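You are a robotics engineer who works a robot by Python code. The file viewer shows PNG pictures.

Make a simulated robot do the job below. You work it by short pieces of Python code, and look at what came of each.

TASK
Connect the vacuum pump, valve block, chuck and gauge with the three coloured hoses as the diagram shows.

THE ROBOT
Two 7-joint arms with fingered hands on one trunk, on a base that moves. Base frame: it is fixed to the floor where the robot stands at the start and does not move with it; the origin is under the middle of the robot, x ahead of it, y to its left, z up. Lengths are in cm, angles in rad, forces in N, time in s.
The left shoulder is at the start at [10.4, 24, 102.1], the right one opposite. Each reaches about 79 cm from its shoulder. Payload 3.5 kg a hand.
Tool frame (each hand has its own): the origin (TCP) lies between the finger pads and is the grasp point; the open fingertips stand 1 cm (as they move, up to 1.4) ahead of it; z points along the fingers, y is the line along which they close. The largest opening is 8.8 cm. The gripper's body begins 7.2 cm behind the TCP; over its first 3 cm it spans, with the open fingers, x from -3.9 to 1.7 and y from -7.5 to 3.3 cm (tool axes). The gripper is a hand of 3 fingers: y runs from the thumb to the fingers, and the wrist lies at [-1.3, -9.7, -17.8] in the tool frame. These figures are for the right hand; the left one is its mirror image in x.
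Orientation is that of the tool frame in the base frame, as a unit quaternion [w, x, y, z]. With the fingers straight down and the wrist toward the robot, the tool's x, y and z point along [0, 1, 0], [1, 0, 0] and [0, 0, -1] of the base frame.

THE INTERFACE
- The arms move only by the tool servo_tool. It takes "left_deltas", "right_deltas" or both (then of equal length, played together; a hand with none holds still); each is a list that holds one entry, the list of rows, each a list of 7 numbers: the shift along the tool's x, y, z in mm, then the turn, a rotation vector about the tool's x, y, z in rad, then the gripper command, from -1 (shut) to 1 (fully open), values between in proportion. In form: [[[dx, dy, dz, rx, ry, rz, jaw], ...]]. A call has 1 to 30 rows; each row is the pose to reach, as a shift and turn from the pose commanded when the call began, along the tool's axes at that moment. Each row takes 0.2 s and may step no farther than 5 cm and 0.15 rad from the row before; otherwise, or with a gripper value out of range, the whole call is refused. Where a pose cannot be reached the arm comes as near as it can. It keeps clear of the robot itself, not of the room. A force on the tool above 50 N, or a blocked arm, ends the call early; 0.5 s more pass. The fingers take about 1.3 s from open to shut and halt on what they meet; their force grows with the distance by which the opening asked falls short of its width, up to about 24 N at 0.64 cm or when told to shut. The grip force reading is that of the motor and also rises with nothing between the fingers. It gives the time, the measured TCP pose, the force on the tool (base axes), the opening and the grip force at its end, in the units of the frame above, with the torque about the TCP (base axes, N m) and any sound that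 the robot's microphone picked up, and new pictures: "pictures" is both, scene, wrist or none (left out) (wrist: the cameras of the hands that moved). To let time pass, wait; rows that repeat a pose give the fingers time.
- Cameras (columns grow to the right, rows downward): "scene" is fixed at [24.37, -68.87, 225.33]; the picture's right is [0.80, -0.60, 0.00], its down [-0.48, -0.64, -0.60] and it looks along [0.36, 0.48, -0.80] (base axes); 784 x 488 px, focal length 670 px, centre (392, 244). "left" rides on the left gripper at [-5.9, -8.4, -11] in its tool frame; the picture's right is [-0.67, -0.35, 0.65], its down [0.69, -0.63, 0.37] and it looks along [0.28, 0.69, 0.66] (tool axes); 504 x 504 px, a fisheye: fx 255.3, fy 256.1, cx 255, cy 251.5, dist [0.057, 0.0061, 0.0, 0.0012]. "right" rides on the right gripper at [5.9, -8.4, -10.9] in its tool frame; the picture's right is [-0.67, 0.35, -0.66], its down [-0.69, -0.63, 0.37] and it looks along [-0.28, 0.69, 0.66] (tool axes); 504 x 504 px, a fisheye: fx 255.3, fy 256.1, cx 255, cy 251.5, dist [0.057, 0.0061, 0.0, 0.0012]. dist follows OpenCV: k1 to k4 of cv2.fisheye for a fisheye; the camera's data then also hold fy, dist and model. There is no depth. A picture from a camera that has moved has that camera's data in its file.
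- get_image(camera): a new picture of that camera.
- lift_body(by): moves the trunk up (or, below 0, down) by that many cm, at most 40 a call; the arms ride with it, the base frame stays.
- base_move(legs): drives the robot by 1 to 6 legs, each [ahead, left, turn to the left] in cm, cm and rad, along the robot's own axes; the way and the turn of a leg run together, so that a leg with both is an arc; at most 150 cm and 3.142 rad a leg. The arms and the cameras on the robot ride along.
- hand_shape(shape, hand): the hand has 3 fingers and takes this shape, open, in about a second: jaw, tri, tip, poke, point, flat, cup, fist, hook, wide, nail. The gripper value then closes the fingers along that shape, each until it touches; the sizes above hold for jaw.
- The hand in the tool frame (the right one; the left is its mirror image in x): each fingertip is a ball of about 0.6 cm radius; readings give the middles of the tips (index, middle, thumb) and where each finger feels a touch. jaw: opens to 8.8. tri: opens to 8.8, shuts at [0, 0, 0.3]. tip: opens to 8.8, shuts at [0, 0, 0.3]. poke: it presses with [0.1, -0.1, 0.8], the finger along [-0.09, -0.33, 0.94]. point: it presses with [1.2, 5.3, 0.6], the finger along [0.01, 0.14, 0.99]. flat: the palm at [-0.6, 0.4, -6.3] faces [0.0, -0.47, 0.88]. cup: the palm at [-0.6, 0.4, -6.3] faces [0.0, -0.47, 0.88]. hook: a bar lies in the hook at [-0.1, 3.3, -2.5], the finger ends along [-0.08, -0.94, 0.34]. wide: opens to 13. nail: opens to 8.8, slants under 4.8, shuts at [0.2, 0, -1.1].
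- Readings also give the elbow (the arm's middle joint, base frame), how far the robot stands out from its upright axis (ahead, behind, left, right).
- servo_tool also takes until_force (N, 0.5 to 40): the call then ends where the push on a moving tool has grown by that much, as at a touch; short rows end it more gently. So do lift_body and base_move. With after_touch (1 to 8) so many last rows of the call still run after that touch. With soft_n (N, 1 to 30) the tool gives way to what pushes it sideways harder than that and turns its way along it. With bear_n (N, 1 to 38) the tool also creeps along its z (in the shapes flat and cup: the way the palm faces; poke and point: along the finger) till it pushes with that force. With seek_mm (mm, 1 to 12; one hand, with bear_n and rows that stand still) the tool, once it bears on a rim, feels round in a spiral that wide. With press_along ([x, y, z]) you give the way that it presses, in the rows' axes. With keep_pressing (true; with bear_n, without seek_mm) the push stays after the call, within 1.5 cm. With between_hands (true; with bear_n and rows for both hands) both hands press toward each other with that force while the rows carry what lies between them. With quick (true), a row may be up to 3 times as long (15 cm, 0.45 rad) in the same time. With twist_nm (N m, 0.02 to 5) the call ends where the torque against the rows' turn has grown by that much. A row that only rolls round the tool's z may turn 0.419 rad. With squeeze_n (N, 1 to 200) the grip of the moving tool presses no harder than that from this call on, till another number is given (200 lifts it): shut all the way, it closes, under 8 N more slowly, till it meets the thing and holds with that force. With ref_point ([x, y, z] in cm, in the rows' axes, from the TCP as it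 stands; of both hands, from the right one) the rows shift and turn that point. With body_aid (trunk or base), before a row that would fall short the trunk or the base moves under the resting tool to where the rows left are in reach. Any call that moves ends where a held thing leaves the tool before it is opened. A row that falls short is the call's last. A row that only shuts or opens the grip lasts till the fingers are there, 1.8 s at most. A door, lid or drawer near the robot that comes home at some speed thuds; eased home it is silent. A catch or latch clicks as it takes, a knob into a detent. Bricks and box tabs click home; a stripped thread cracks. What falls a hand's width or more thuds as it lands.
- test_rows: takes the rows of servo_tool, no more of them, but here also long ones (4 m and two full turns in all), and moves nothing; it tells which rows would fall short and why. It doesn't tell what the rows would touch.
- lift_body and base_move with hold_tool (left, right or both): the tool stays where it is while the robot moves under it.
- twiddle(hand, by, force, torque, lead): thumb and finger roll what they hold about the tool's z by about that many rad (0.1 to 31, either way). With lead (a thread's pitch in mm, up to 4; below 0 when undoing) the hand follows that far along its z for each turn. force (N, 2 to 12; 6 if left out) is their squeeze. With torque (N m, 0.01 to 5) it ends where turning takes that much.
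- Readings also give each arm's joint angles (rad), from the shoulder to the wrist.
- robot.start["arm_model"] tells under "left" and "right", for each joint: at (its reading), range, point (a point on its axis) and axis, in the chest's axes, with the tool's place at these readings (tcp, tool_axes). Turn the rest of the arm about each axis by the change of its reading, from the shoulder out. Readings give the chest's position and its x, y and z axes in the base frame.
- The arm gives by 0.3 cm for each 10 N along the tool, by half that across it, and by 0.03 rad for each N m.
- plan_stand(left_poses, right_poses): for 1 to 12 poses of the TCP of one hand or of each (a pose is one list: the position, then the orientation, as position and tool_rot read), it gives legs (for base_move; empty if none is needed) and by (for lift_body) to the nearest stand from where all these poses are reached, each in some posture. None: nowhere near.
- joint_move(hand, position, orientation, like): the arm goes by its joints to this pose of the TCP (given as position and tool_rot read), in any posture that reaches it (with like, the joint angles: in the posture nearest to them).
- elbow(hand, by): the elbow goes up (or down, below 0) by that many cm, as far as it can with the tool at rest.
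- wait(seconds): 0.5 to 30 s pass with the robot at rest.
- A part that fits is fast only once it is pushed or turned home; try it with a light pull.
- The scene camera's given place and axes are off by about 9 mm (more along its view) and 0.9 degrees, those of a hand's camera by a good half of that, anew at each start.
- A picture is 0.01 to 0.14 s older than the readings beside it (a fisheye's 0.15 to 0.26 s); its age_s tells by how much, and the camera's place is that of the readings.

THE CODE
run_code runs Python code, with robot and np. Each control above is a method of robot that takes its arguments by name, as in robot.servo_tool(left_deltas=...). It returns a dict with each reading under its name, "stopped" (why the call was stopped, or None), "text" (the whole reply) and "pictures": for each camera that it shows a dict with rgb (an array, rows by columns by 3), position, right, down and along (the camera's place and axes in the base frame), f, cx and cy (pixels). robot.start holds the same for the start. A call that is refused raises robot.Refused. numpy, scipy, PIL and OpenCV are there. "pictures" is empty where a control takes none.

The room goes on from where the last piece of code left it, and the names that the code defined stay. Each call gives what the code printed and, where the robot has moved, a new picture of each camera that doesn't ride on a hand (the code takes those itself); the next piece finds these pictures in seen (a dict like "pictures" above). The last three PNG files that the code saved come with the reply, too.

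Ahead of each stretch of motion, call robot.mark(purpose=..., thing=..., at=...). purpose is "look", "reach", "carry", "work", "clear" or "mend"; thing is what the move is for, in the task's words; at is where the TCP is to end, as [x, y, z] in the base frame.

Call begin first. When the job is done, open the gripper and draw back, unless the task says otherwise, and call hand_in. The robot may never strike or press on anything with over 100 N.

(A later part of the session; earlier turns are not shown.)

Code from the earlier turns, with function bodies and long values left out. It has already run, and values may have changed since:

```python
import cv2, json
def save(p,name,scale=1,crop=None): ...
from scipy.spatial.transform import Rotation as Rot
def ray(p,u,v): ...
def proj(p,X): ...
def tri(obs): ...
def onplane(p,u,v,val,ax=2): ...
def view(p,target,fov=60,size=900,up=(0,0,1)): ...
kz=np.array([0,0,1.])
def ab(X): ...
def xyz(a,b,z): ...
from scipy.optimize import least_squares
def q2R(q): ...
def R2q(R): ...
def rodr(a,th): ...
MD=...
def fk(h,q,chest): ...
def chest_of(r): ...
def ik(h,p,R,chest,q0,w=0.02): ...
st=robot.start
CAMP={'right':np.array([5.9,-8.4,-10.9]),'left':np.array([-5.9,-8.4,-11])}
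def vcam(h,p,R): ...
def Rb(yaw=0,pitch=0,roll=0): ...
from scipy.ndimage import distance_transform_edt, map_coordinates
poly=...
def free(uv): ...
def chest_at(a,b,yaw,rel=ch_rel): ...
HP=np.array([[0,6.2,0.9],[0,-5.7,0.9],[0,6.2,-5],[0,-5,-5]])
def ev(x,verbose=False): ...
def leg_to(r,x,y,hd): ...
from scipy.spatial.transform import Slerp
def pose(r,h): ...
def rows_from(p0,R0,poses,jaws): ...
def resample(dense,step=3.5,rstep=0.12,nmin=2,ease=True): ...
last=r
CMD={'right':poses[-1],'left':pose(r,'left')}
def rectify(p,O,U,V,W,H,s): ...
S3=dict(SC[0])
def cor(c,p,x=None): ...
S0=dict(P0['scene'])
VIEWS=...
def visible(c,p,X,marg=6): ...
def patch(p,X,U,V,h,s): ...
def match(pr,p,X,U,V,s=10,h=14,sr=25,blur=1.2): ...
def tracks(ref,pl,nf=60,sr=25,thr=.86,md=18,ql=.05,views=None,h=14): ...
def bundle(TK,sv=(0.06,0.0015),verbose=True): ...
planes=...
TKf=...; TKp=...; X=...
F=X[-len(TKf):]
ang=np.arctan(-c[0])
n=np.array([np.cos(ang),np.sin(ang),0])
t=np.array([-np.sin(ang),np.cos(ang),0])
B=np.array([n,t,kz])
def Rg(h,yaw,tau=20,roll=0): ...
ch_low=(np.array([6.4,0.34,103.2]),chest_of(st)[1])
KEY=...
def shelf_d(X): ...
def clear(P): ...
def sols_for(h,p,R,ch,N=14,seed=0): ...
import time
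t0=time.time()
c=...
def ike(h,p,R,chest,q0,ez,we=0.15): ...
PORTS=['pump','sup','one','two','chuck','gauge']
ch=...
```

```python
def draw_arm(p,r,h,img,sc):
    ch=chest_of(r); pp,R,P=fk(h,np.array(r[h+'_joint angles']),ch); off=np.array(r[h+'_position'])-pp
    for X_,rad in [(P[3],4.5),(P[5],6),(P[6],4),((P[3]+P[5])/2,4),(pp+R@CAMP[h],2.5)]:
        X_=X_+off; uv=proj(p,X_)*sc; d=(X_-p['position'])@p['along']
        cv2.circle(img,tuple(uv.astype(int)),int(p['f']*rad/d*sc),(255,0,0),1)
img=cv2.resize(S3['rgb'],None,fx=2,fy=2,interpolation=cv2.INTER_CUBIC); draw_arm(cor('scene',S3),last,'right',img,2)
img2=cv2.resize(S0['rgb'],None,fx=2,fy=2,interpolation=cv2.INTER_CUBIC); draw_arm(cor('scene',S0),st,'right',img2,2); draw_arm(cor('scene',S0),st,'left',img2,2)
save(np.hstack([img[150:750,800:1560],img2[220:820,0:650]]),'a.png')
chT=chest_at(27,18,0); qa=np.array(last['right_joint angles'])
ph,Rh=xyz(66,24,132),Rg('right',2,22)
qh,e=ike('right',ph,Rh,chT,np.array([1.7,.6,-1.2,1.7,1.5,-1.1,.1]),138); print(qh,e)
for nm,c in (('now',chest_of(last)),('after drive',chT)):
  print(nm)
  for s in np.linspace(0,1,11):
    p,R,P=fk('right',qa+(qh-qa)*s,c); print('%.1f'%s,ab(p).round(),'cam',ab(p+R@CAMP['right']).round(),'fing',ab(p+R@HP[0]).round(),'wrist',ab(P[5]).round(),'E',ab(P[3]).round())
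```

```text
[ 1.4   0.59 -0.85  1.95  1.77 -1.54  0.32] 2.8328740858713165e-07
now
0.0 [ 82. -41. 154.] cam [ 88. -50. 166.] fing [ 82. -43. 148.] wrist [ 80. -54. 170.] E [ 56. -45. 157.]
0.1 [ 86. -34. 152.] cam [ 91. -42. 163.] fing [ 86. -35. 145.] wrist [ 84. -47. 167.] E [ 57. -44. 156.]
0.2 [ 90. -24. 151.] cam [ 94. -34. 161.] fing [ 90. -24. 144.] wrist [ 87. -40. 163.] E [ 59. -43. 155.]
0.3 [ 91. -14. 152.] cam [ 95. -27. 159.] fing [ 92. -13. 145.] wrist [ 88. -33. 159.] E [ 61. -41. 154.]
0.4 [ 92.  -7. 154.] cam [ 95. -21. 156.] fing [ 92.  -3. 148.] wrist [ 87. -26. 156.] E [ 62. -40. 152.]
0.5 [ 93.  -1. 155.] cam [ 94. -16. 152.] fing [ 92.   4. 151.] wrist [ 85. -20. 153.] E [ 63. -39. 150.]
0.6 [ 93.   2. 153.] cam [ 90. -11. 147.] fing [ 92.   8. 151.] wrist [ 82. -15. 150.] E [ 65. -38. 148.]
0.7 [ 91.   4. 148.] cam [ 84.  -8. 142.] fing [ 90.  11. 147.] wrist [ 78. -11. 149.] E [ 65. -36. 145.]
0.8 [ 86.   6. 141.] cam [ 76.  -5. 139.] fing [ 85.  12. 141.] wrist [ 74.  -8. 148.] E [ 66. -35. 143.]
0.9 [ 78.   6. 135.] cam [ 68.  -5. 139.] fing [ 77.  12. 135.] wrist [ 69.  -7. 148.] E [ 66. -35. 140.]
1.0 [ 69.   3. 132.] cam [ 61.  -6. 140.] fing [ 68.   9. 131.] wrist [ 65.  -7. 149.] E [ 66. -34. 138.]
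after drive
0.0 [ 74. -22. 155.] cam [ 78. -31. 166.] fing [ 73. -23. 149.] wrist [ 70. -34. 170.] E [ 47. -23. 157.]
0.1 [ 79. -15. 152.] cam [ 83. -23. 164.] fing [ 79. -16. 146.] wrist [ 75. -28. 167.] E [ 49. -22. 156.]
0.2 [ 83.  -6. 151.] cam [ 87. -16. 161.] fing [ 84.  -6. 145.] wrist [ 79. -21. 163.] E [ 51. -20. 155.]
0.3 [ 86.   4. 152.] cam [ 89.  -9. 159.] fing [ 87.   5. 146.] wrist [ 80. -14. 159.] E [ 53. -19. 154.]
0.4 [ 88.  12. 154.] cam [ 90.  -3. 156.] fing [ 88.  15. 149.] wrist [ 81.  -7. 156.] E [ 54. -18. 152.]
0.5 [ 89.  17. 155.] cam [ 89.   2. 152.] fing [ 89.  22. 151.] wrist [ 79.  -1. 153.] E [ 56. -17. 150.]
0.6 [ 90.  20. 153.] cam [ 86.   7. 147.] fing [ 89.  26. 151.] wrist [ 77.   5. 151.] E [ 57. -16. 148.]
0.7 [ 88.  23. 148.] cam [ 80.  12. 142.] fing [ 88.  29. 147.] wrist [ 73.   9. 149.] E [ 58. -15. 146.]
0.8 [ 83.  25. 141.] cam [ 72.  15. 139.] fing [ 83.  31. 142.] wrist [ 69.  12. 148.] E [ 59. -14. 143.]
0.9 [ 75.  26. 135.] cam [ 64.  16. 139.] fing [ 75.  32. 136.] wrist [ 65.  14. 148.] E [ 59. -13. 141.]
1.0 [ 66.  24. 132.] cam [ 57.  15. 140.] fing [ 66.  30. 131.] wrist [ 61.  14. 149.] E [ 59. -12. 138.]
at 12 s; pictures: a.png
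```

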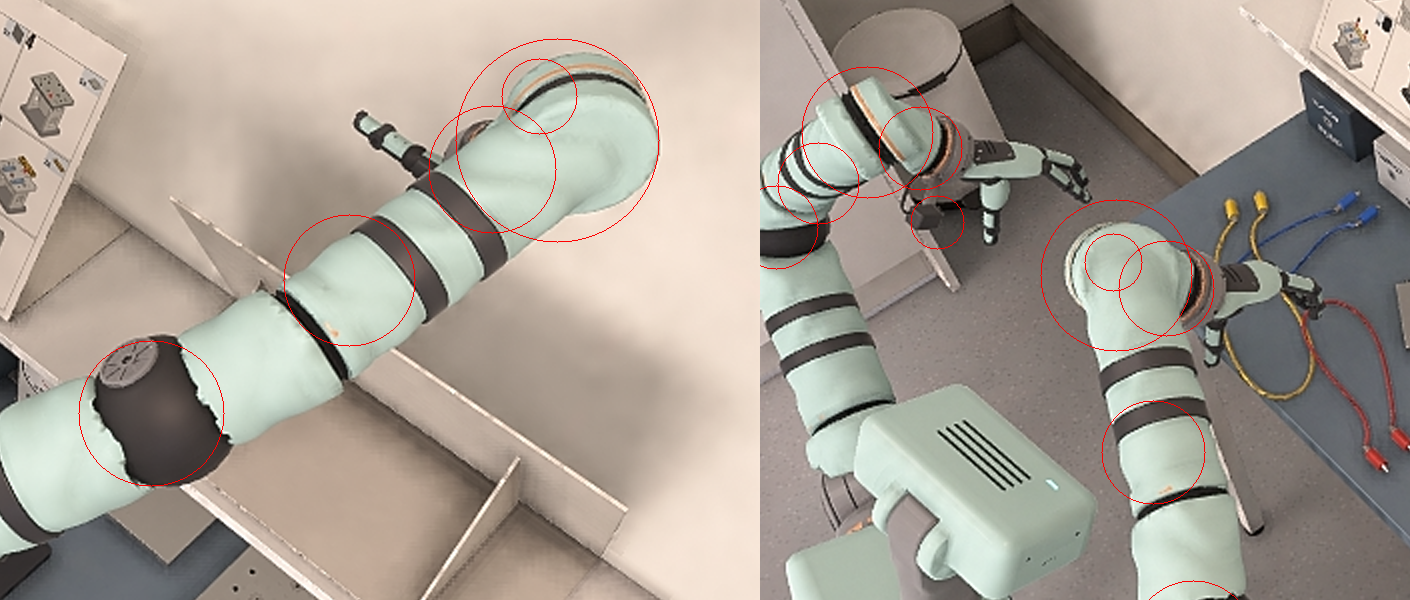

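```python
qr=np.array([1.55,0.95,-1.05,1.95,-1.2,1.5,-1.5])
c=chest_of(last); p0,R0=CMD['right']
dense=[(p0,R0)]
for s in np.linspace(0,1,21)[1:]:
    sv=np.array([s,s,s,1-(1-s)**1.8,s,s**1.5,s])
    p,R,P=fk('right',qa+(qr-qa)*sv,c); 
    dense.append((p,R))
    if round(s*20)%2==0: print('%.1f'%s,ab(p).round(),'cam',ab(p+R@CAMP['right']).round(),'fing',ab(p+R@HP[0]).round(),'wrist',ab(P[5]).round(),'E',ab(P[3]).round())
print()
for s in np.linspace(0,1,11):
    p,R,P=fk('right',qr+(qh-qr)*s,chT); print('%.1f'%s,ab(p).round(),'cam',ab(p+R@CAMP['right']).round(),'fing',ab(p+R@HP[0]).round(),'wrist',ab(P[5]).round(),'E',ab(P[3]).round())
```

```text
0.1 [ 81. -34. 150.] cam [ 90. -41. 160.] fing [ 80. -36. 144.] wrist [ 84. -47. 166.] E [ 57. -45. 156.]
0.2 [ 79. -28. 146.] cam [ 89. -33. 155.] fing [ 77. -30. 140.] wrist [ 85. -39. 161.] E [ 58. -44. 155.]
0.3 [ 75. -23. 142.] cam [ 87. -26. 151.] fing [ 74. -26. 137.] wrist [ 85. -32. 158.] E [ 59. -44. 154.]
0.4 [ 72. -20. 139.] cam [ 84. -20. 148.] fing [ 71. -23. 134.] wrist [ 83. -27. 155.] E [ 60. -44. 153.]
0.5 [ 68. -17. 137.] cam [ 80. -15. 146.] fing [ 68. -20. 132.] wrist [ 80. -22. 153.] E [ 61. -43. 152.]
0.6 [ 65. -14. 136.] cam [ 77. -11. 145.] fing [ 65. -17. 130.] wrist [ 77. -19. 151.] E [ 61. -43. 151.]
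0.7 [ 62. -11. 135.] cam [ 73.  -9. 145.] fing [ 63. -13. 129.] wrist [ 74. -17. 150.] E [ 62. -43. 149.]
0.8 [ 60.  -8. 135.] cam [ 71.  -7. 145.] fing [ 61. -10. 129.] wrist [ 72. -15. 150.] E [ 63. -42. 148.]
0.9 [ 59.  -5. 136.] cam [ 69.  -5. 147.] fing [ 60.  -6. 130.] wrist [ 70. -15. 150.] E [ 63. -42. 146.]
1.0 [ 59.  -2. 138.] cam [ 69.  -5. 149.] fing [ 60.  -2. 132.] wrist [ 69. -14. 151.] E [ 64. -42. 145.]

0.0 [ 55.  19. 138.] cam [ 65.  16. 149.] fing [ 56.  20. 132.] wrist [ 64.   6. 151.] E [ 55. -20. 145.]
0.1 [ 54.  24. 143.] cam [ 66.  17. 151.] fing [ 54.  25. 137.] wrist [ 64.   7. 151.] E [ 56. -20. 144.]
0.2 [ 55.  27. 149.] cam [ 67.  17. 151.] fing [ 54.  29. 143.] wrist [ 63.   8. 151.] E [ 57. -19. 144.]
0.3 [ 58.  28. 153.] cam [ 68.  17. 151.] fing [ 55.  32. 149.] wrist [ 63.   9. 150.] E [ 57. -18. 143.]
0.4 [ 63.  29. 156.] cam [ 69.  17. 149.] fing [ 59.  34. 153.] wrist [ 63.  10. 150.] E [ 58. -17. 142.]
0.5 [ 67.  30. 155.] cam [ 69.  17. 147.] fing [ 64.  35. 155.] wrist [ 63.  11. 150.] E [ 58. -17. 142.]
0.6 [ 71.  29. 152.] cam [ 68.  17. 144.] fing [ 68.  35. 153.] wrist [ 62.  11. 150.] E [ 58. -16. 141.]
0.7 [ 73.  29. 147.] cam [ 66.  17. 142.] fing [ 71.  35. 148.] wrist [ 62.  12. 149.] E [ 59. -15. 140.]
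0.8 [ 73.  28. 141.] cam [ 63.  17. 140.] fing [ 72.  34. 142.] wrist [ 62.  13. 149.] E [ 59. -14. 140.]
0.9 [ 70.  26. 136.] cam [ 60.  16. 140.] fing [ 70.  33. 136.] wrist [ 61.  13. 149.] E [ 59. -13. 139.]
1.0 [ 66.  24. 132.] cam [ 57.  15. 140.] fing [ 66.  30. 131.] wrist [ 61.  14. 149.] E [ 59. -12. 138.]
at 12 s; pictures: none, as the robot has not moved
```

```python
def bez(pts_,N=40):
    pts_=np.array(pts_,float); out=[]
    for s in np.linspace(0,1,N):
        q=pts_.copy()
        while len(q)>1: q=q[:-1]*(1-s)+q[1:]*s
        out.append(q[0])
    return out
def path(h,ctrl,R1,rs=(0,1),step=3.5,rstep=.12,nmin=2,ease=True,start=None):
    p0,R0=start or CMD[h]; Pp=bez([p0]+list(ctrl)); sl=Slerp([0,1],Rot.from_matrix([R0,R1]))
    def sm(s):
        u=np.clip((s-rs[0])/(rs[1]-rs[0]),0,1); return u
    return resample([(p,sl(sm(s)).as_matrix()) for p,s in zip(Pp,np.linspace(0,1,len(Pp)))],step,rstep,nmin,ease)
def jw(w): return float(np.clip(2*w/8.8-1,-1,1))
def brief(r,h):
    p,R=pose(r,h); q=np.array(r[h+'_joint angles'])
    print(h,'t',r['time'],'stopped',r['stopped'],'| tcp',ab(p),'F',B@np.array(r[h+'_ft_force']),'T',B@np.array(r[h+'_ft_torque']),'open',r[h+'_opening'],'grip',r[h+'_grasp_force'],'| q',q,'E',ab(r[h+'_elbow']).round(),'chest z',r['chest position'][2])
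    std=('time','left_','right_','trunk travel','robot x','stands out','chest ')
    for l in r['text'].split('\n'):
        if not l.startswith(std) or 'touch' in l: print('   ',l)
    print('    tips',r[h+'_fingertips'])
JAW={'left':1.0,'right':1.0}
def play(h,poses,jaws=None,test=False,**kw):
    global last
    jaws=JAW[h] if jaws is None else jaws
    rows=rows_from(*CMD[h],poses,jaws)
    if test: 
        tr=robot.test_rows(**{h+'_deltas':[rows]}); print(len(rows),tr['text']); return tr
    r=robot.servo_tool(**{h+'_deltas':[rows]},**kw); last=r; JAW[h]=rows[-1][6]
    CMD[h]=poses[-1] if not r['stopped'] else pose(r,h)
    brief(r,h); return r
pr,Rr_,_=fk('right',qr,c)
poses=path('right',[xyz(70,-32,157),xyz(60,-15,150),pr+3*kz],Rr_,step=4,rstep=.13)
q=qa.copy()
for p,R in poses:
    q,e=ik('right',p,R,c,q); P=fk('right',q,c)[2]
    print(ab(p).round(),'cam',ab(p+R@CAMP['right']).round(),'fing',ab(p+R@HP[0]).round(),'wrist',ab(P[5]).round(),'E',ab(P[3]).round(),q,'%.2f'%e)
tr=play('right',poses,list(np.linspace(1,jw(3.0),len(poses))),test=True)
```

```text
[ 81. -40. 154.] cam [ 87. -48. 166.] fing [ 81. -41. 148.] wrist [ 79. -53. 170.] E [ 54. -47. 157.] [ 2.22  1.26 -2.06  0.67 -1.53  2.58 -2.33] 0.00
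[ 78. -37. 155.] cam [ 85. -45. 166.] fing [ 78. -38. 149.] wrist [ 77. -51. 170.] E [ 52. -49. 157.] [ 2.28  1.38 -1.98  0.93 -1.46  2.46 -2.16] 0.00
[ 76. -35. 155.] cam [ 82. -42. 166.] fing [ 75. -36. 149.] wrist [ 76. -48. 170.] E [ 50. -51. 157.] [ 2.31  1.46 -1.92  1.14 -1.39  2.37 -2.05] 0.00
[ 73. -32. 154.] cam [ 80. -39. 165.] fing [ 73. -33. 148.] wrist [ 74. -46. 169.] E [ 49. -52. 157.] [ 2.32  1.51 -1.88  1.31 -1.3   2.28 -1.95] 0.00
[ 70. -29. 154.] cam [ 78. -36. 165.] fing [ 70. -30. 148.] wrist [ 72. -43. 168.] E [ 48. -52. 156.] [ 2.32  1.54 -1.84  1.45 -1.2   2.18 -1.87] 0.00
[ 68. -26. 153.] cam [ 76. -32. 164.] fing [ 68. -26. 147.] wrist [ 71. -40. 167.] E [ 48. -53. 156.] [ 2.31  1.55 -1.81  1.58 -1.1   2.07 -1.8 ] 0.00
[ 66. -23. 152.] cam [ 75. -28. 163.] fing [ 66. -23. 146.] wrist [ 70. -37. 166.] E [ 48. -52. 156.] [ 2.3   1.55 -1.78  1.7  -1.01  1.95 -1.76] 0.00
[ 64. -19. 151.] cam [ 73. -25. 161.] fing [ 65. -20. 144.] wrist [ 69. -33. 164.] E [ 49. -52. 156.] [ 2.28  1.52 -1.76  1.79 -0.92  1.83 -1.72] 0.00
[ 63. -16. 149.] cam [ 72. -21. 160.] fing [ 63. -16. 143.] wrist [ 69. -30. 163.] E [ 50. -51. 157.] [ 2.25  1.47 -1.74  1.87 -0.84  1.7  -1.71] 0.00
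[ 61. -13. 147.] cam [ 71. -17. 158.] fing [ 62. -13. 141.] wrist [ 68. -26. 161.] E [ 52. -49. 157.] [ 2.22  1.4  -1.71  1.92 -0.78  1.58 -1.7 ] 0.00
[ 60. -10. 146.] cam [ 70. -13. 157.] fing [ 61. -10. 139.] wrist [ 68. -23. 159.] E [ 54. -47. 157.] [ 2.18  1.31 -1.69  1.95 -0.73  1.47 -1.72] 0.00
[ 59.  -6. 144.] cam [ 69.  -9. 155.] fing [ 60.  -6. 137.] wrist [ 68. -19. 157.] E [ 56. -45. 157.] [ 2.14  1.2  -1.67  1.95 -0.69  1.38 -1.74] 0.00
[ 59.  -4. 142.] cam [ 69.  -6. 153.] fing [ 60.  -3. 136.] wrist [ 69. -16. 155.] E [ 58. -43. 157.] [ 2.1   1.1  -1.65  1.93 -0.68  1.32 -1.78] 0.00
[ 59.  -2. 141.] cam [ 69.  -5. 152.] fing [ 60.  -2. 135.] wrist [ 69. -14. 154.] E [ 59. -41. 157.] [ 2.08  1.05 -1.65  1.91 -0.68  1.3  -1.8 ] 0.00
14 every row is in reach
right fingertips at the last pose, as now bent (base frame): [[59.4, 5.7, 136.6], [58.6, 4.6, 136.3], [56.9, 5.2, 146.1]]
at 12 s; pictures: scene
```

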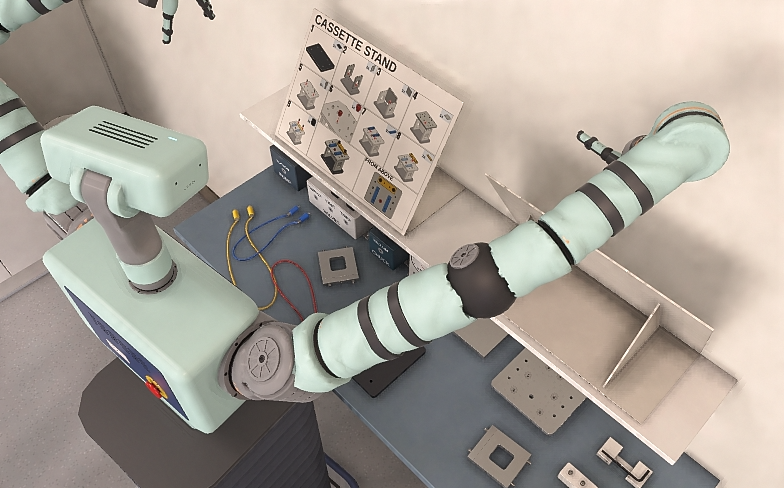

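```python
robot.mark(purpose='clear',thing='diagram',at=poses[-1][0].round(1).tolist())
r=play('right',poses,list(np.linspace(1,jw(3.0),len(poses))))
P4=robot.get_image(camera='right')['pictures']['right']
T=xyz(27,18,0); lg=leg_to(last,T[0],T[1],ang); print(lg)
robot.mark(purpose='reach',thing='blue hose',at=xyz(66,24,99).round(1).tolist())
r=robot.base_move(legs=[lg]); last=r; print(r['text'])
P5={c:robot.get_image(camera=c)['pictures'][c] for c in ('left','right')}
save(P5['right'],'r.png',2)
c=chest_of(last); qa=np.array(last['right_joint angles'])
qh,e=ike('right',ph,Rh,c,qh,138)
for s in np.linspace(0,1,11):
    p,R,P=fk('right',qa+(qh-qa)*s,c); print('%.1f'%s,ab(p).round(),'cam',ab(p+R@CAMP['right']).round(),'fing',ab(p+R@HP[0]).round(),'wrist',ab(P[5]).round(),'E',ab(P[3]).round())
print('left',ab(last['left_position']))
```

```text
right t 16.2 stopped None | tcp [ 58.59  -2.49 141.29] F [ 0.1  -0.01  0.1 ] T [ 0.03 -0.01 -0.01] open 2.86 grip 0.0 | q [ 2.09  1.07 -1.66  1.93 -0.67  1.29 -1.8 ] E [ 59. -41. 157.] chest z 137.45
    right joints allow a turn about the tool's z of: [5.585, -1.92]
    tips [[0.52, 2.07, 0.24], [-0.93, 2.06, 0.33], [0.01, -2.06, 0.24]]
[-2.321489103336608, 24.925128017583273, -0.11422877302524778]
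time: 18.6
left_position: [56.11, 59.24, 151.52]
left_tool_rot: [0.001, 0.658, 0.753, -0.002]
left_ft_force: [0.2, -0.1, 0.1]
left_ft_torque: [0.0, -0.02, -0.01]
left_opening: 8.74
left_grasp_force: 0.0
left_shape: jaw
left_fingertips: [[-0.52, 4.92, 0.22], [0.94, 4.95, 0.33], [0.0, -5.02, 0.13]]
left_joint angles: [0.18, 2.346, 0.356, 1.752, 2.632, -1.499, 0.888]
left_elbow: [20.0, 65.47, 159.38]
right_position: [52.23, 25.79, 141.32]
right_tool_rot: [-0.589, 0.678, 0.373, -0.233]
right_ft_force: [-0.6, -0.1, -0.1]
right_ft_torque: [-0.04, 0.0, 0.03]
right_opening: 2.86
right_grasp_force: 0.0
right_shape: jaw
right_fingertips: [[0.52, 2.07, 0.24], [-0.93, 2.06, 0.33], [0.01, -2.06, 0.24]]
right_joint angles: [2.091, 1.068, -1.655, 1.934, -0.668, 1.29, -1.798]
right_elbow: [52.81, -13.5, 156.75]
trunk travel left (down, up): [-44.8, 0.6]
robot x, y, heading: [24.43, 20.87, 0.133]
stands out: [42.6, 24.4, 53.0, 44.2]
chest position: [21.7, 20.97, 137.46]
chest axes: [[0.9911, 0.133, -0.0014], [-0.133, 0.9911, -0.0034], [0.0009, 0.0036, 1.0]]
0.0 [ 55.  19. 141.] cam [ 64.  15. 153.] fing [ 56.  19. 135.] wrist [ 63.   5. 154.] E [ 50. -20. 157.]
0.1 [ 56.  24. 145.] cam [ 66.  17. 153.] fing [ 56.  25. 139.] wrist [ 63.   7. 153.] E [ 52. -19. 156.]
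0.2 [ 58.  28. 148.] cam [ 68.  18. 153.] fing [ 57.  30. 142.] wrist [ 63.   9. 152.] E [ 53. -18. 154.]
0.3 [ 61.  30. 151.] cam [ 69.  18. 151.] fing [ 59.  34. 146.] wrist [ 63.  10. 152.] E [ 55. -17. 153.]
0.4 [ 65.  31. 152.] cam [ 70.  18. 149.] fing [ 62.  36. 148.] wrist [ 62.  11. 151.] E [ 56. -17. 151.]
0.5 [ 69.  32. 151.] cam [ 69.  17. 146.] fing [ 66.  37. 148.] wrist [ 62.  12. 150.] E [ 57. -16. 149.]
0.6 [ 71.  31. 148.] cam [ 68.  17. 143.] fing [ 69.  36. 147.] wrist [ 61.  13. 150.] E [ 58. -15. 147.]
0.7 [ 72.  30. 144.] cam [ 65.  17. 141.] fing [ 71.  36. 143.] wrist [ 61.  14. 150.] E [ 58. -14. 145.]
0.8 [ 72.  28. 139.] cam [ 62.  17. 140.] fing [ 71.  34. 139.] wrist [ 61.  14. 149.] E [ 59. -14. 143.]
0.9 [ 69.  26. 135.] cam [ 59.  16. 140.] fing [ 69.  32. 135.] wrist [ 61.  14. 149.] E [ 59. -13. 140.]
1.0 [ 66.  24. 132.] cam [ 57.  15. 140.] fing [ 66.  30. 131.] wrist [ 61.  14. 149.] E [ 59. -12. 138.]
left [ 63.46  51.29 151.52]
at 19 s; pictures: scene, r.png
```

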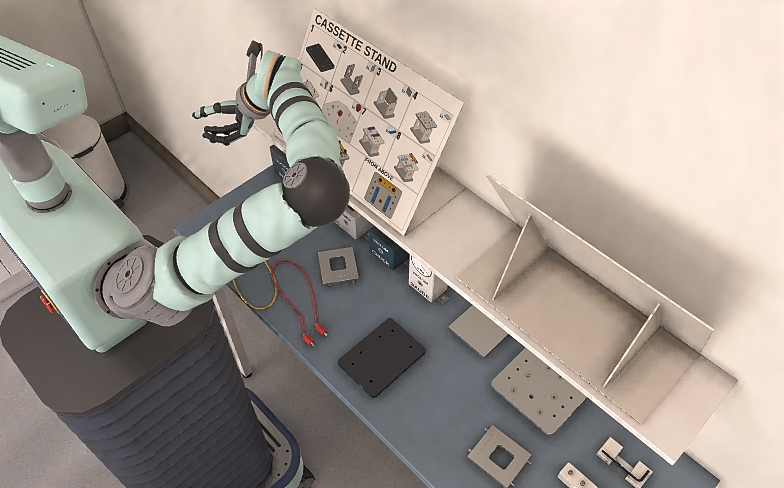

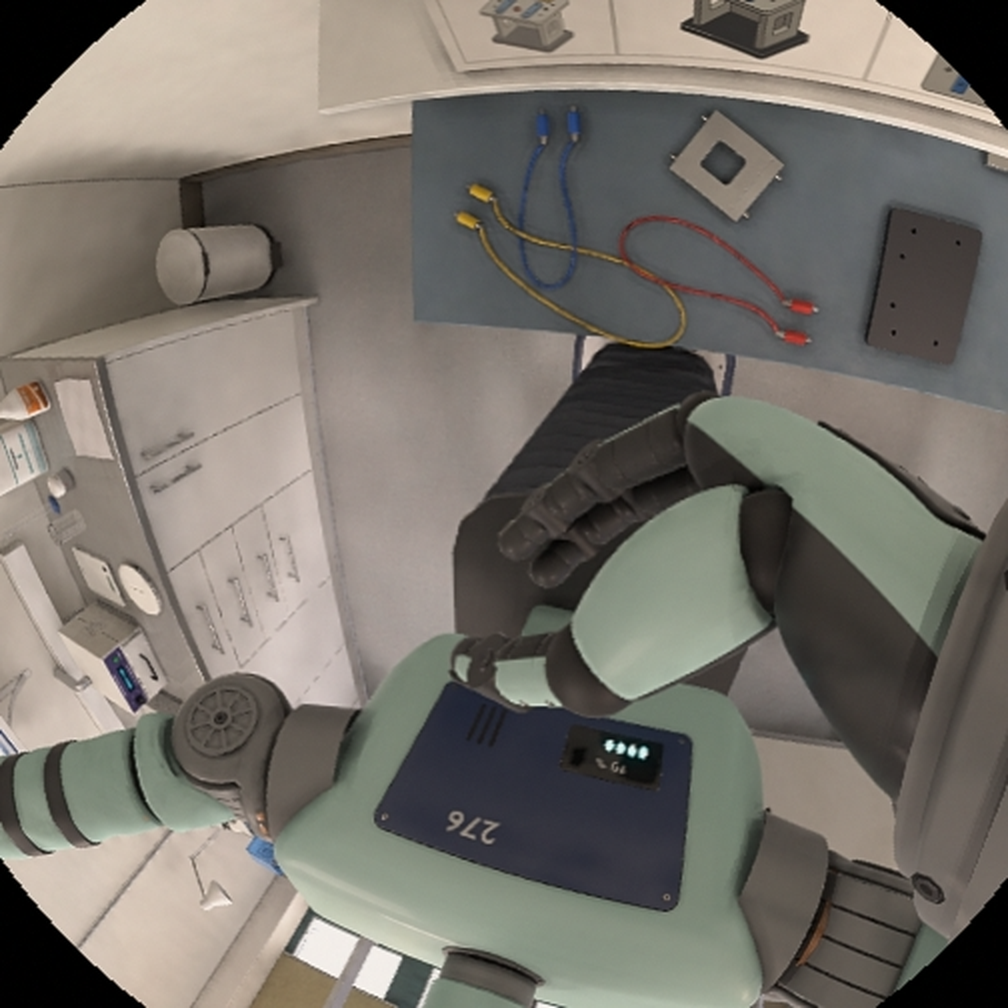

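```python
robot.mark(purpose='reach',thing='blue hose',at=xyz(66,24,100).round(1).tolist())
r=robot.joint_move(hand='right',position=[float(v) for v in ph],orientation=R2q(Rh),like=[float(v) for v in qh]); last=r; brief(r,'right')
P6=robot.get_image(camera='right')['pictures']['right']
qn_=np.array(r['right_joint angles'])
if np.abs(qn_-qh).max()<0.5 and not r['stopped']:
    r=robot.lift_body(by=-31); last=r; print(r['text'])
    P7={c:robot.get_image(camera=c)['pictures'][c] for c in ('left','right')}
    save(P7['left'],'l.png',2); save(P7['right'],'r.png',2)
```

```text
right t 22.1 stopped None | tcp [ 66.04  24.04 131.96] F [-0.11 -0.79 -0.4 ] T [-0.03  0.01  0.01] open 2.86 grip 0.1 | q [ 1.44  0.59 -0.89  1.95  1.76 -1.5   0.34] E [ 60. -13. 139.] chest z 137.58
    tips [[0.52, 2.07, 0.24], [-1.0, 2.1, 0.28], [0.01, -2.06, 0.24]]
time: 26.4
left_position: [56.05, 58.99, 120.62]
left_tool_rot: [-0.001, 0.658, 0.753, 0.0]
left_ft_force: [-0.9, -0.5, 0.4]
left_ft_torque: [0.01, -0.01, 0.03]
left_opening: 8.74
left_grasp_force: 0.0
left_shape: jaw
left_fingertips: [[-0.52, 4.92, 0.22], [0.94, 4.95, 0.33], [0.0, -5.02, 0.13]]
left_joint angles: [1.058, 2.421, -0.086, 1.909, 2.8, -1.689, 0.97]
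left_elbow: [22.13, 66.13, 125.16]
right_position: [62.17, 32.46, 101.19]
right_tool_rot: [0.19, -0.082, 0.978, 0.013]
right_ft_force: [0.7, -0.4, -0.5]
right_ft_torque: [-0.01, -0.01, 0.02]
right_opening: 2.86
right_grasp_force: 0.1
right_shape: jaw
right_fingertips: [[0.52, 2.07, 0.24], [-1.0, 2.1, 0.28], [0.01, -2.06, 0.24]]
right_joint angles: [1.951, 0.787, -1.054, 2.194, 1.796, -1.354, 0.616]
right_elbow: [68.19, -4.68, 114.43]
trunk travel left (down, up): [-13.8, 31.6]
robot x, y, heading: [24.42, 20.85, 0.133]
stands out: [46.5, 24.4, 53.2, 37.4]
chest position: [29.72, 21.6, 105.61]
chest axes: [[0.9571, 0.1281, -0.2599], [-0.133, 0.9911, -0.0011], [0.2575, 0.0356, 0.9656]]
at 26 s; pictures: scene, l.png, r.png
```

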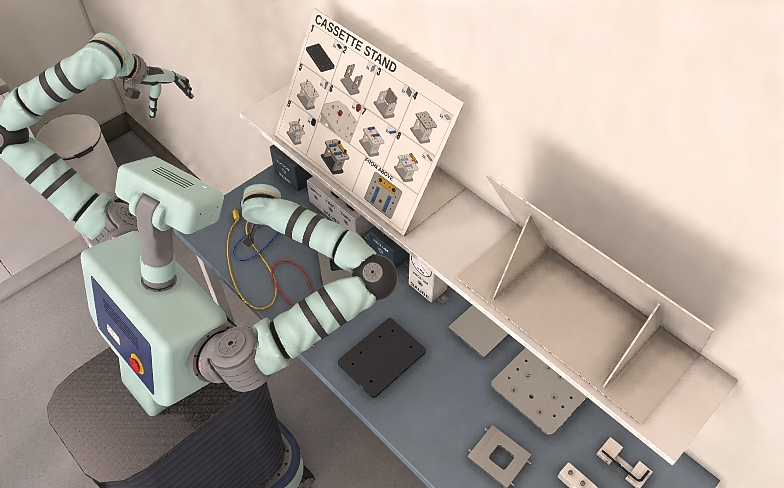

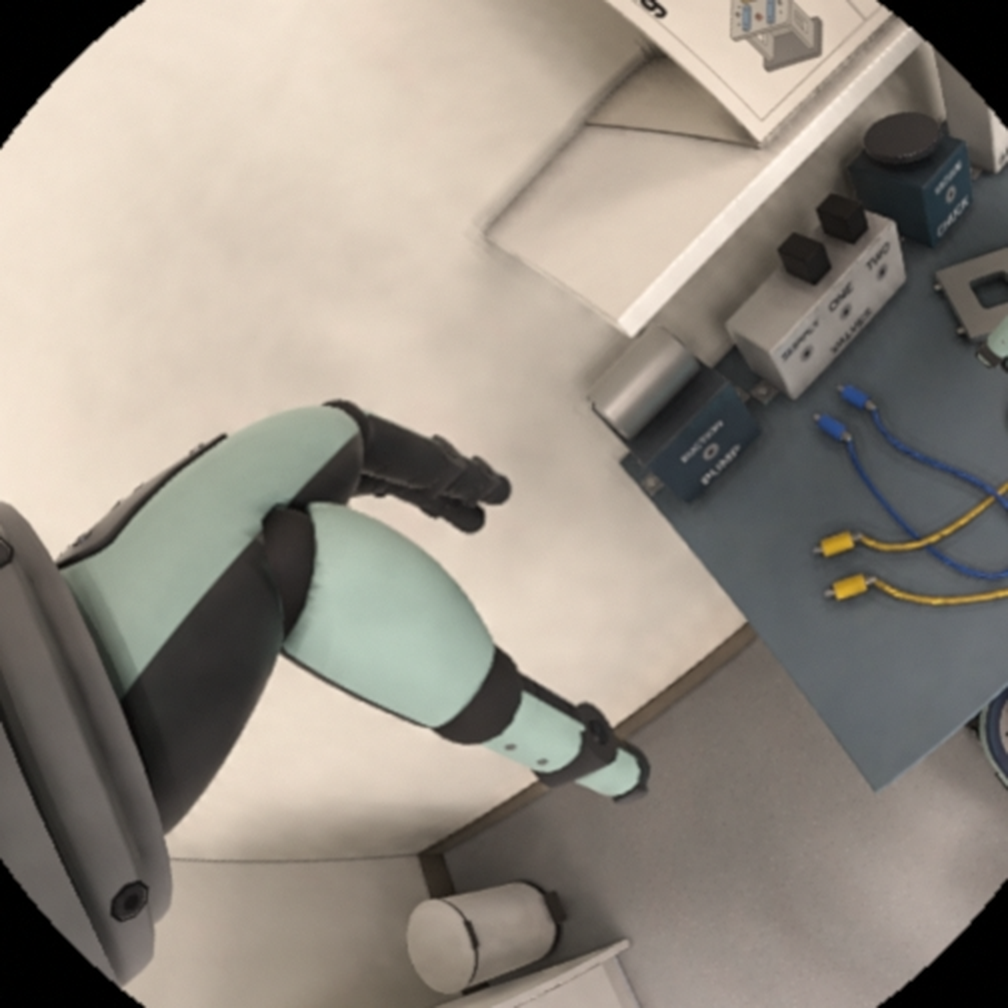

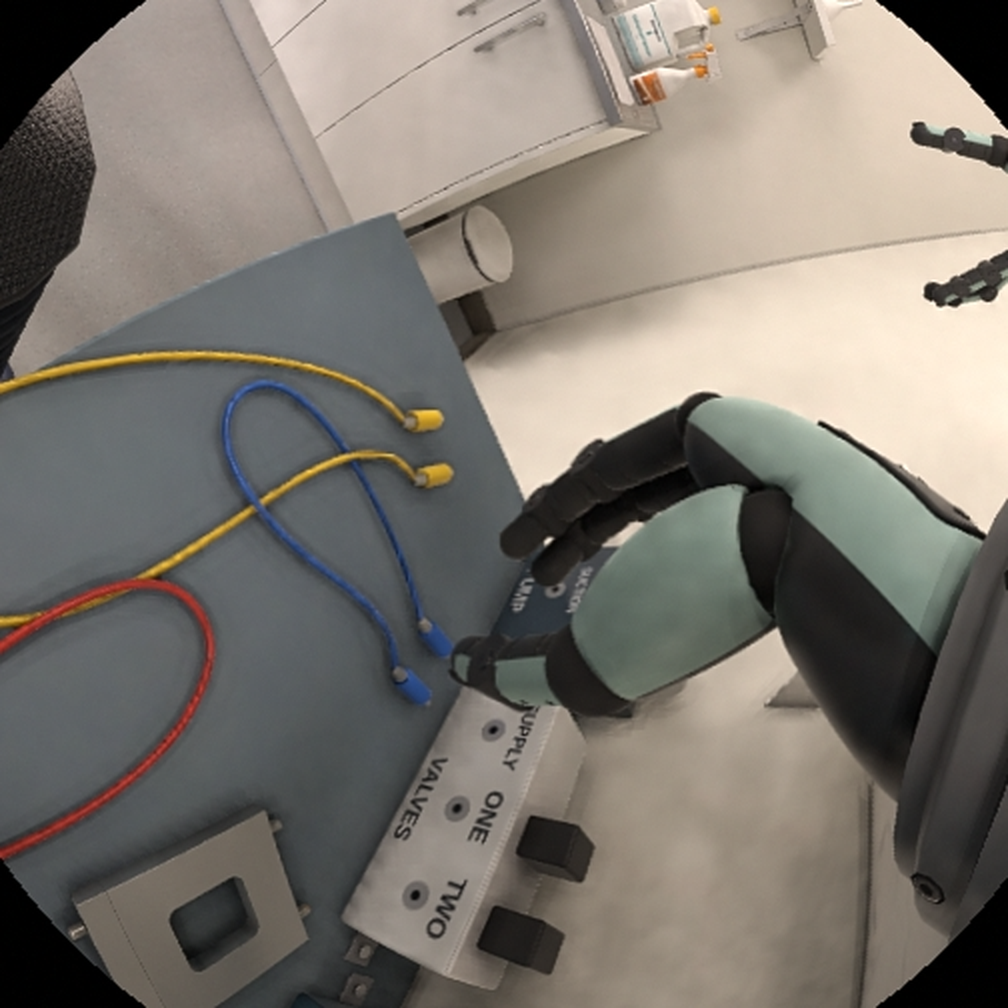

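```python
def snap(c,N=3):
    ps=[robot.get_image(camera=c)['pictures'][c] for _ in range(N)]
    d=dict(ps[-1]); d['rgb']=np.clip(np.mean([p['rgb'] for p in ps],0)+.5,0,255).astype(np.uint8)
    for k in ('position','right','down','along'): d[k]=np.mean([p[k] for p in ps],0)
    return d
P7={c:snap(c) for c in ('left','right')}
CMD={h:pose(last,h) for h in ('left','right')}
VIEWS=VIEWS[:8]+[('right',P4),('right',P5['right']),('left',P5['left']),('right',P6),('left',P7['left']),('right',P7['right'])]
mask=np.zeros((504,504),np.uint8); cv2.circle(mask,(255,251),298,1,-1)
cv2.fillPoly(mask,[poly.astype(np.int32)],0)
cv2.fillPoly(mask,[(np.array([(495,540),(600,430),(640,520),(540,590)])/2).astype(np.int32),(np.array([(445,640),(570,620),(600,720),(450,700)])/2).astype(np.int32)],0); mask[0]=mask[-1]=0; mask[:,0]=mask[:,-1]=0
pad=np.pad(mask,400); sd=distance_transform_edt(pad)-distance_transform_edt(1-pad)
AF=85.2
planes={'poster':(xyz(91.6,30.3,142.5),-t,(-15*n-26*kz)/30.02,42,30,10),
        'plate':(xyz(83,18,86.15),-t,-n,19,18,14),
        'black':(xyz(74,-7,86.3),-t,-n,18,20,10),
        'table':(xyz(83,50,85.6),-t,-n,60,31,10),
        'front':(xyz(AF,47,93.2),-t,-kz,62,8,14)}
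ims=[rectify(cor(*VIEWS[i]),xyz(AF,47,95),-t,-kz,62,11,22) for i in (2,11,12,13)]
save(np.vstack(ims),'a.png')
ims=[rectify(cor(*VIEWS[i]),xyz(87,47,85.9),-t,-n,26,24,22) for i in (9,11,12,13)]
save(np.vstack([np.hstack(ims[:2]),np.hstack(ims[2:])]),'b.png')
```

```text
at 26 s; pictures: a.png, b.png
```

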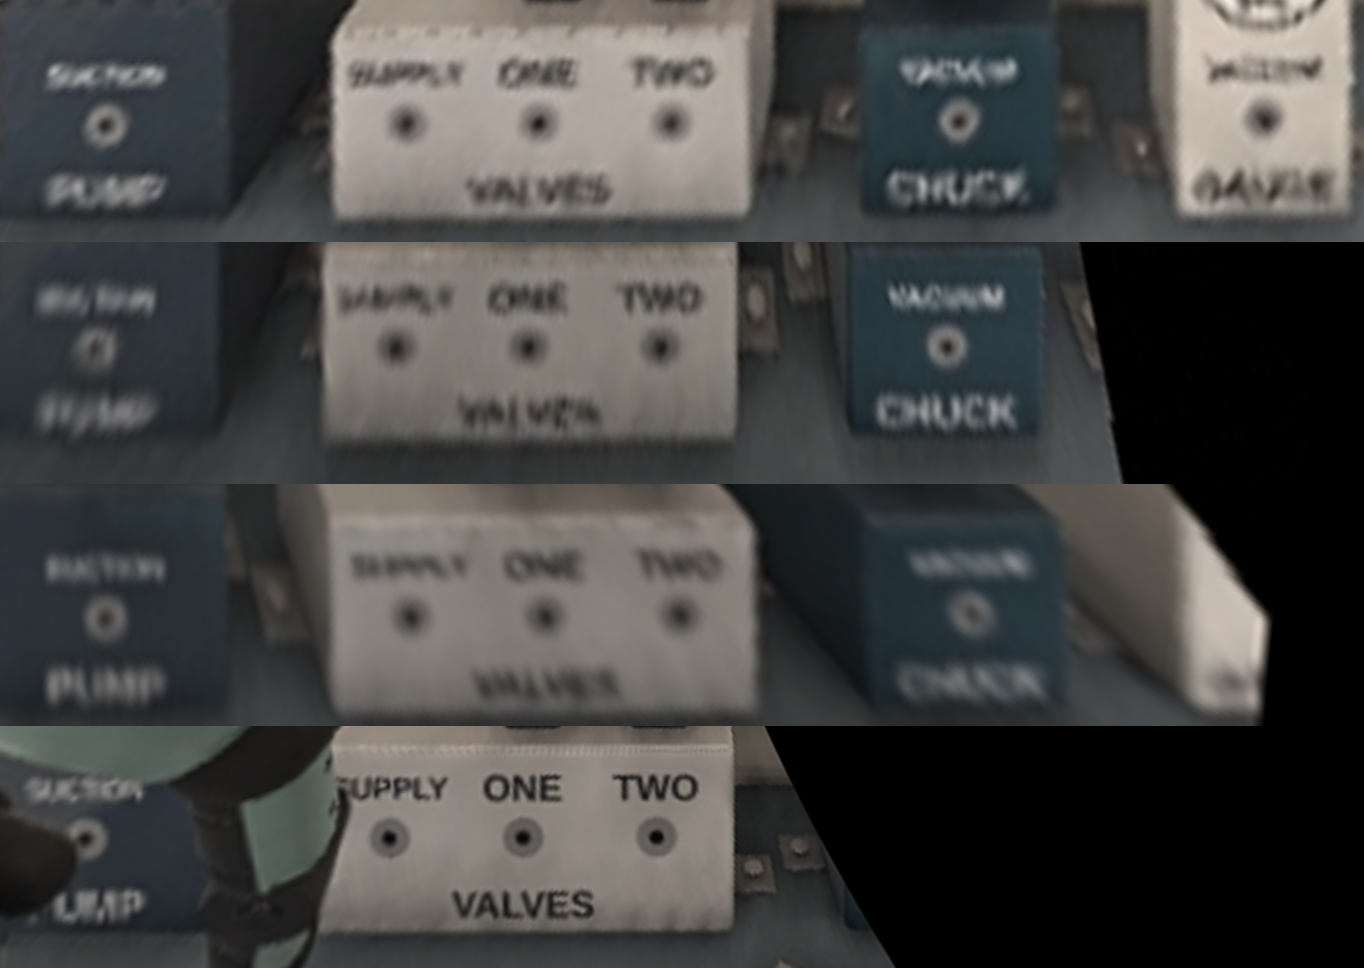

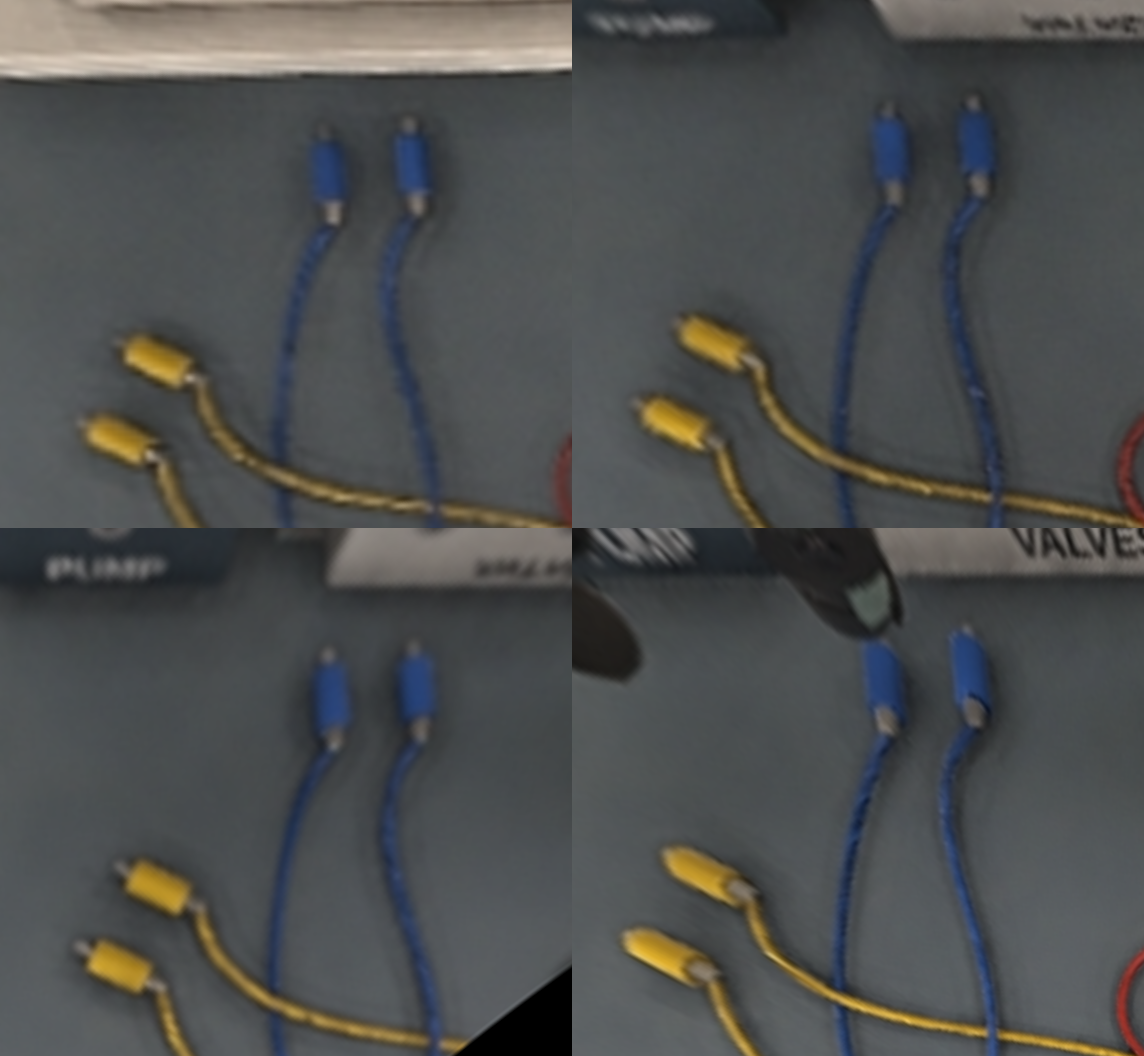

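```python
def seed_tracks(ref,Xs,U,V,s=14,h=16,sr=22,thr=.85,views=None,blur=2.0):
    c0,p0=VIEWS[ref]; pr=cor(c0,p0); out=[]
    for X_ in Xs:
        tk={ref:proj(pr,X_)}
        for i,(c,p) in enumerate(VIEWS):
            if i==ref or (views is not None and i not in views): continue
            pc=cor(c,p)
            if not visible(c,pc,X_,8): continue
            uv,mx=match(pr,pc,X_,U,V,s,h,sr,blur)
            if mx>thr: tk[i]=uv
        out.append(tk)
    return out
PB={'pump':42.25,'sup':28.55,'one':22.55,'two':16.5,'chuck':3.4,'gauge':-10.45}
def center_port(p,X_,s=30):
    # centre of symmetry of the ring, by matching the patch with its half turn
    X_=np.array(X_,float)
    for _ in range(3):
        a=cv2.GaussianBlur(patch(p,X_,-t,-kz,int(1.15*s),s),(0,0),1.5); b=cv2.GaussianBlur(patch(p,X_,-t,-kz,int(1.15*s)+12,s),(0,0),1.5)
        res=cv2.matchTemplate(b,a[::-1,::-1].copy(),cv2.TM_CCOEFF_NORMED); _,mx,_,(i,j)=cv2.minMaxLoc(res)
        di=dj=0
        if 0<i<24 and 0<j<24:
            di=.5*(res[j,i-1]-res[j,i+1])/(res[j,i-1]-2*mx+res[j,i+1]); dj=.5*(res[j-1,i]-res[j+1,i])/(res[j-1,i]-2*mx+res[j+1,i])
        X_=X_+(i+di-12)/s/2*(-t)+(j+dj-12)/s/2*(-kz)
    return X_,mx
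PZ=89.4
def build(sr):
    global TKp,TKf,TKpl,TKport
    vs=[i for i in range(len(VIEWS)) if i!=7]
    TKp=tracks(4,planes['poster'],70,sr=sr,views=vs)
    TKf=tracks(2,planes['front'],30,sr=sr+6,views=vs,h=20,thr=.85)
    TKpl=tracks(9,planes['plate'],14,sr=sr+6,views=vs,h=16,thr=.9)+tracks(9,planes['black'],12,sr=sr,views=vs,h=12,thr=.9,ql=.02)
    pc=cor(*VIEWS[2]); Xs=[center_port(pc,xyz(AF,PB[k],PZ))[0] for k in PORTS]
    TKport=seed_tracks(2,Xs,-t,-kz,sr=sr+6,views=vs,thr=.8)
    return TKp+TKf+TKpl+TKport
for it,sr in enumerate((18,12,8)):
    TK=build(sr); X,VC=bundle(TK); A=X@B.T
    print(A[-6:]); AF=A[-6:,0].mean(); PZ=A[-6:,2].mean(); PB={k:A[-6+i,1] for i,k in enumerate(PORTS)}
    planes['front']=(xyz(AF,47,PZ+3.8),-t,-kz,62,8,14)
print(np.c_[VC[:,:3],np.degrees(VC[:,3:])]); print(A[len(TKp)+len(TKf):-6])
ims=[rectify(cor(*VIEWS[i]),xyz(AF,47,95),-t,-kz,62,11,22) for i in (2,11,12,13)]
save(np.vstack(ims),'a.png')
ims=[rectify(cor(*VIEWS[i]),xyz(87,47,85.9),-t,-n,26,24,22) for i in (9,11,12,13)]
save(np.vstack([np.hstack(ims[:2]),np.hstack(ims[2:])]),'b.png')
```

```text
tracks 128 median px 0.10302262626026386 obs [117, 94, 88, 107, 113, 90, 87, 0, 27, 27, 61, 56, 32, 15]
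scene [ 0.18 -0.58  1.75] [ 0.67  0.07 -0.04] +- [0.15 0.14 0.17] [0.05 0.06 0.07]
left [-0.23 -0.3   0.41] [-0.32 -0.08  0.06] +- [0.06 0.07 0.07] [0.07 0.07 0.06]
right [-0.06  0.21  0.22] [ 0.17 -0.39  0.15] +- [0.05 0.04 0.06] [0.06 0.05 0.06]
[[84.71 42.64 89.47]
 [84.73 29.01 89.51]
 [84.76 23.01 89.5 ]
 [84.75 16.99 89.58]
 [84.84  4.   89.55]
 [84.91 -9.8  89.51]]
tracks 127 median px 0.10288183599018358 obs [117, 97, 87, 110, 114, 92, 88, 0, 29, 26, 60, 60, 32, 15]
scene [ 0.15 -0.56  1.7 ] [ 0.67  0.09 -0.05] +- [0.15 0.14 0.16] [0.05 0.06 0.07]
left [-0.23 -0.3   0.42] [-0.31 -0.09  0.06] +- [0.06 0.07 0.07] [0.07 0.06 0.06]
right [-0.06  0.2   0.22] [ 0.17 -0.39  0.16] +- [0.05 0.04 0.06] [0.06 0.05 0.06]
[[84.73 42.65 89.47]
 [84.75 29.01 89.5 ]
 [84.77 23.02 89.49]
 [84.77 16.99 89.56]
 [84.86  4.   89.53]
 [84.94 -9.81 89.49]]
tracks 126 median px 0.10180898402648018 obs [116, 94, 85, 109, 111, 87, 87, 0, 28, 25, 60, 59, 31, 14]
scene [ 0.16 -0.55  1.71] [ 0.68  0.09 -0.06] +- [0.15 0.14 0.16] [0.05 0.06 0.07]
left [-0.22 -0.31  0.41] [-0.32 -0.09  0.06] +- [0.06 0.07 0.07] [0.07 0.07 0.06]
right [-0.06  0.21  0.23] [ 0.19 -0.38  0.16] +- [0.05 0.04 0.06] [0.06 0.05 0.06]
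[[84.73 42.65 89.45]
 [84.75 29.02 89.49]
 [84.78 23.02 89.48]
 [84.78 17.   89.55]
 [84.87  4.   89.52]
 [84.94 -9.81 89.49]]
[[ 0.    0.    0.    0.    0.    0.  ]
 [ 0.    0.04  0.08 -0.07  0.14 -0.07]
 [ 0.01 -0.02  0.07  0.02  0.02 -0.09]
 [-0.02 -0.01 -0.03 -0.02 -0.03  0.  ]
 [ 0.04  0.05  0.02 -0.09  0.05 -0.07]
 [-0.01  0.21 -0.06 -0.03  0.    0.06]
 [-0.02  0.04 -0.14  0.05  0.01 -0.1 ]
 [ 0.    0.    0.    0.    0.    0.  ]
 [-0.14  0.02 -0.15 -0.08 -0.04 -0.  ]
 [ 0.19  0.02 -0.04 -0.04 -0.02  0.18]
 [ 0.08 -0.23 -0.06  0.11  0.    0.06]
 [-0.06 -0.08  0.19  0.1  -0.04  0.04]
 [-0.05 -0.02  0.09 -0.   -0.11 -0.05]
 [-0.03 -0.02  0.06  0.04 -0.01  0.06]]
[[ 81.34  12.68  86.05]
 [ 74.91   4.38  85.96]
 [ 76.02  16.    85.98]
 [ 70.36   7.53  86.02]
 [ 73.59   9.96  86.24]
 [ 74.69  16.41  86.19]
 [ 75.54  12.89  86.21]
 [ 78.31  11.15  86.2 ]
 [ 76.67   3.73  86.24]
 [ 76.53   8.15  86.19]
 [ 59.61 -13.27  86.47]
 [ 59.65 -19.36  86.44]
 [ 62.95 -12.41  86.45]
 [ 72.26 -13.31  86.4 ]
 [ 72.2  -19.36  86.44]
 [ 68.95 -12.43  86.43]
 [ 57.79 -10.44  85.58]
 [ 59.81  -9.32  87.58]
 [ 57.81 -22.37  85.91]
 [ 67.68  -9.71  86.48]]
at 26 s; pictures: a.png, b.png
```

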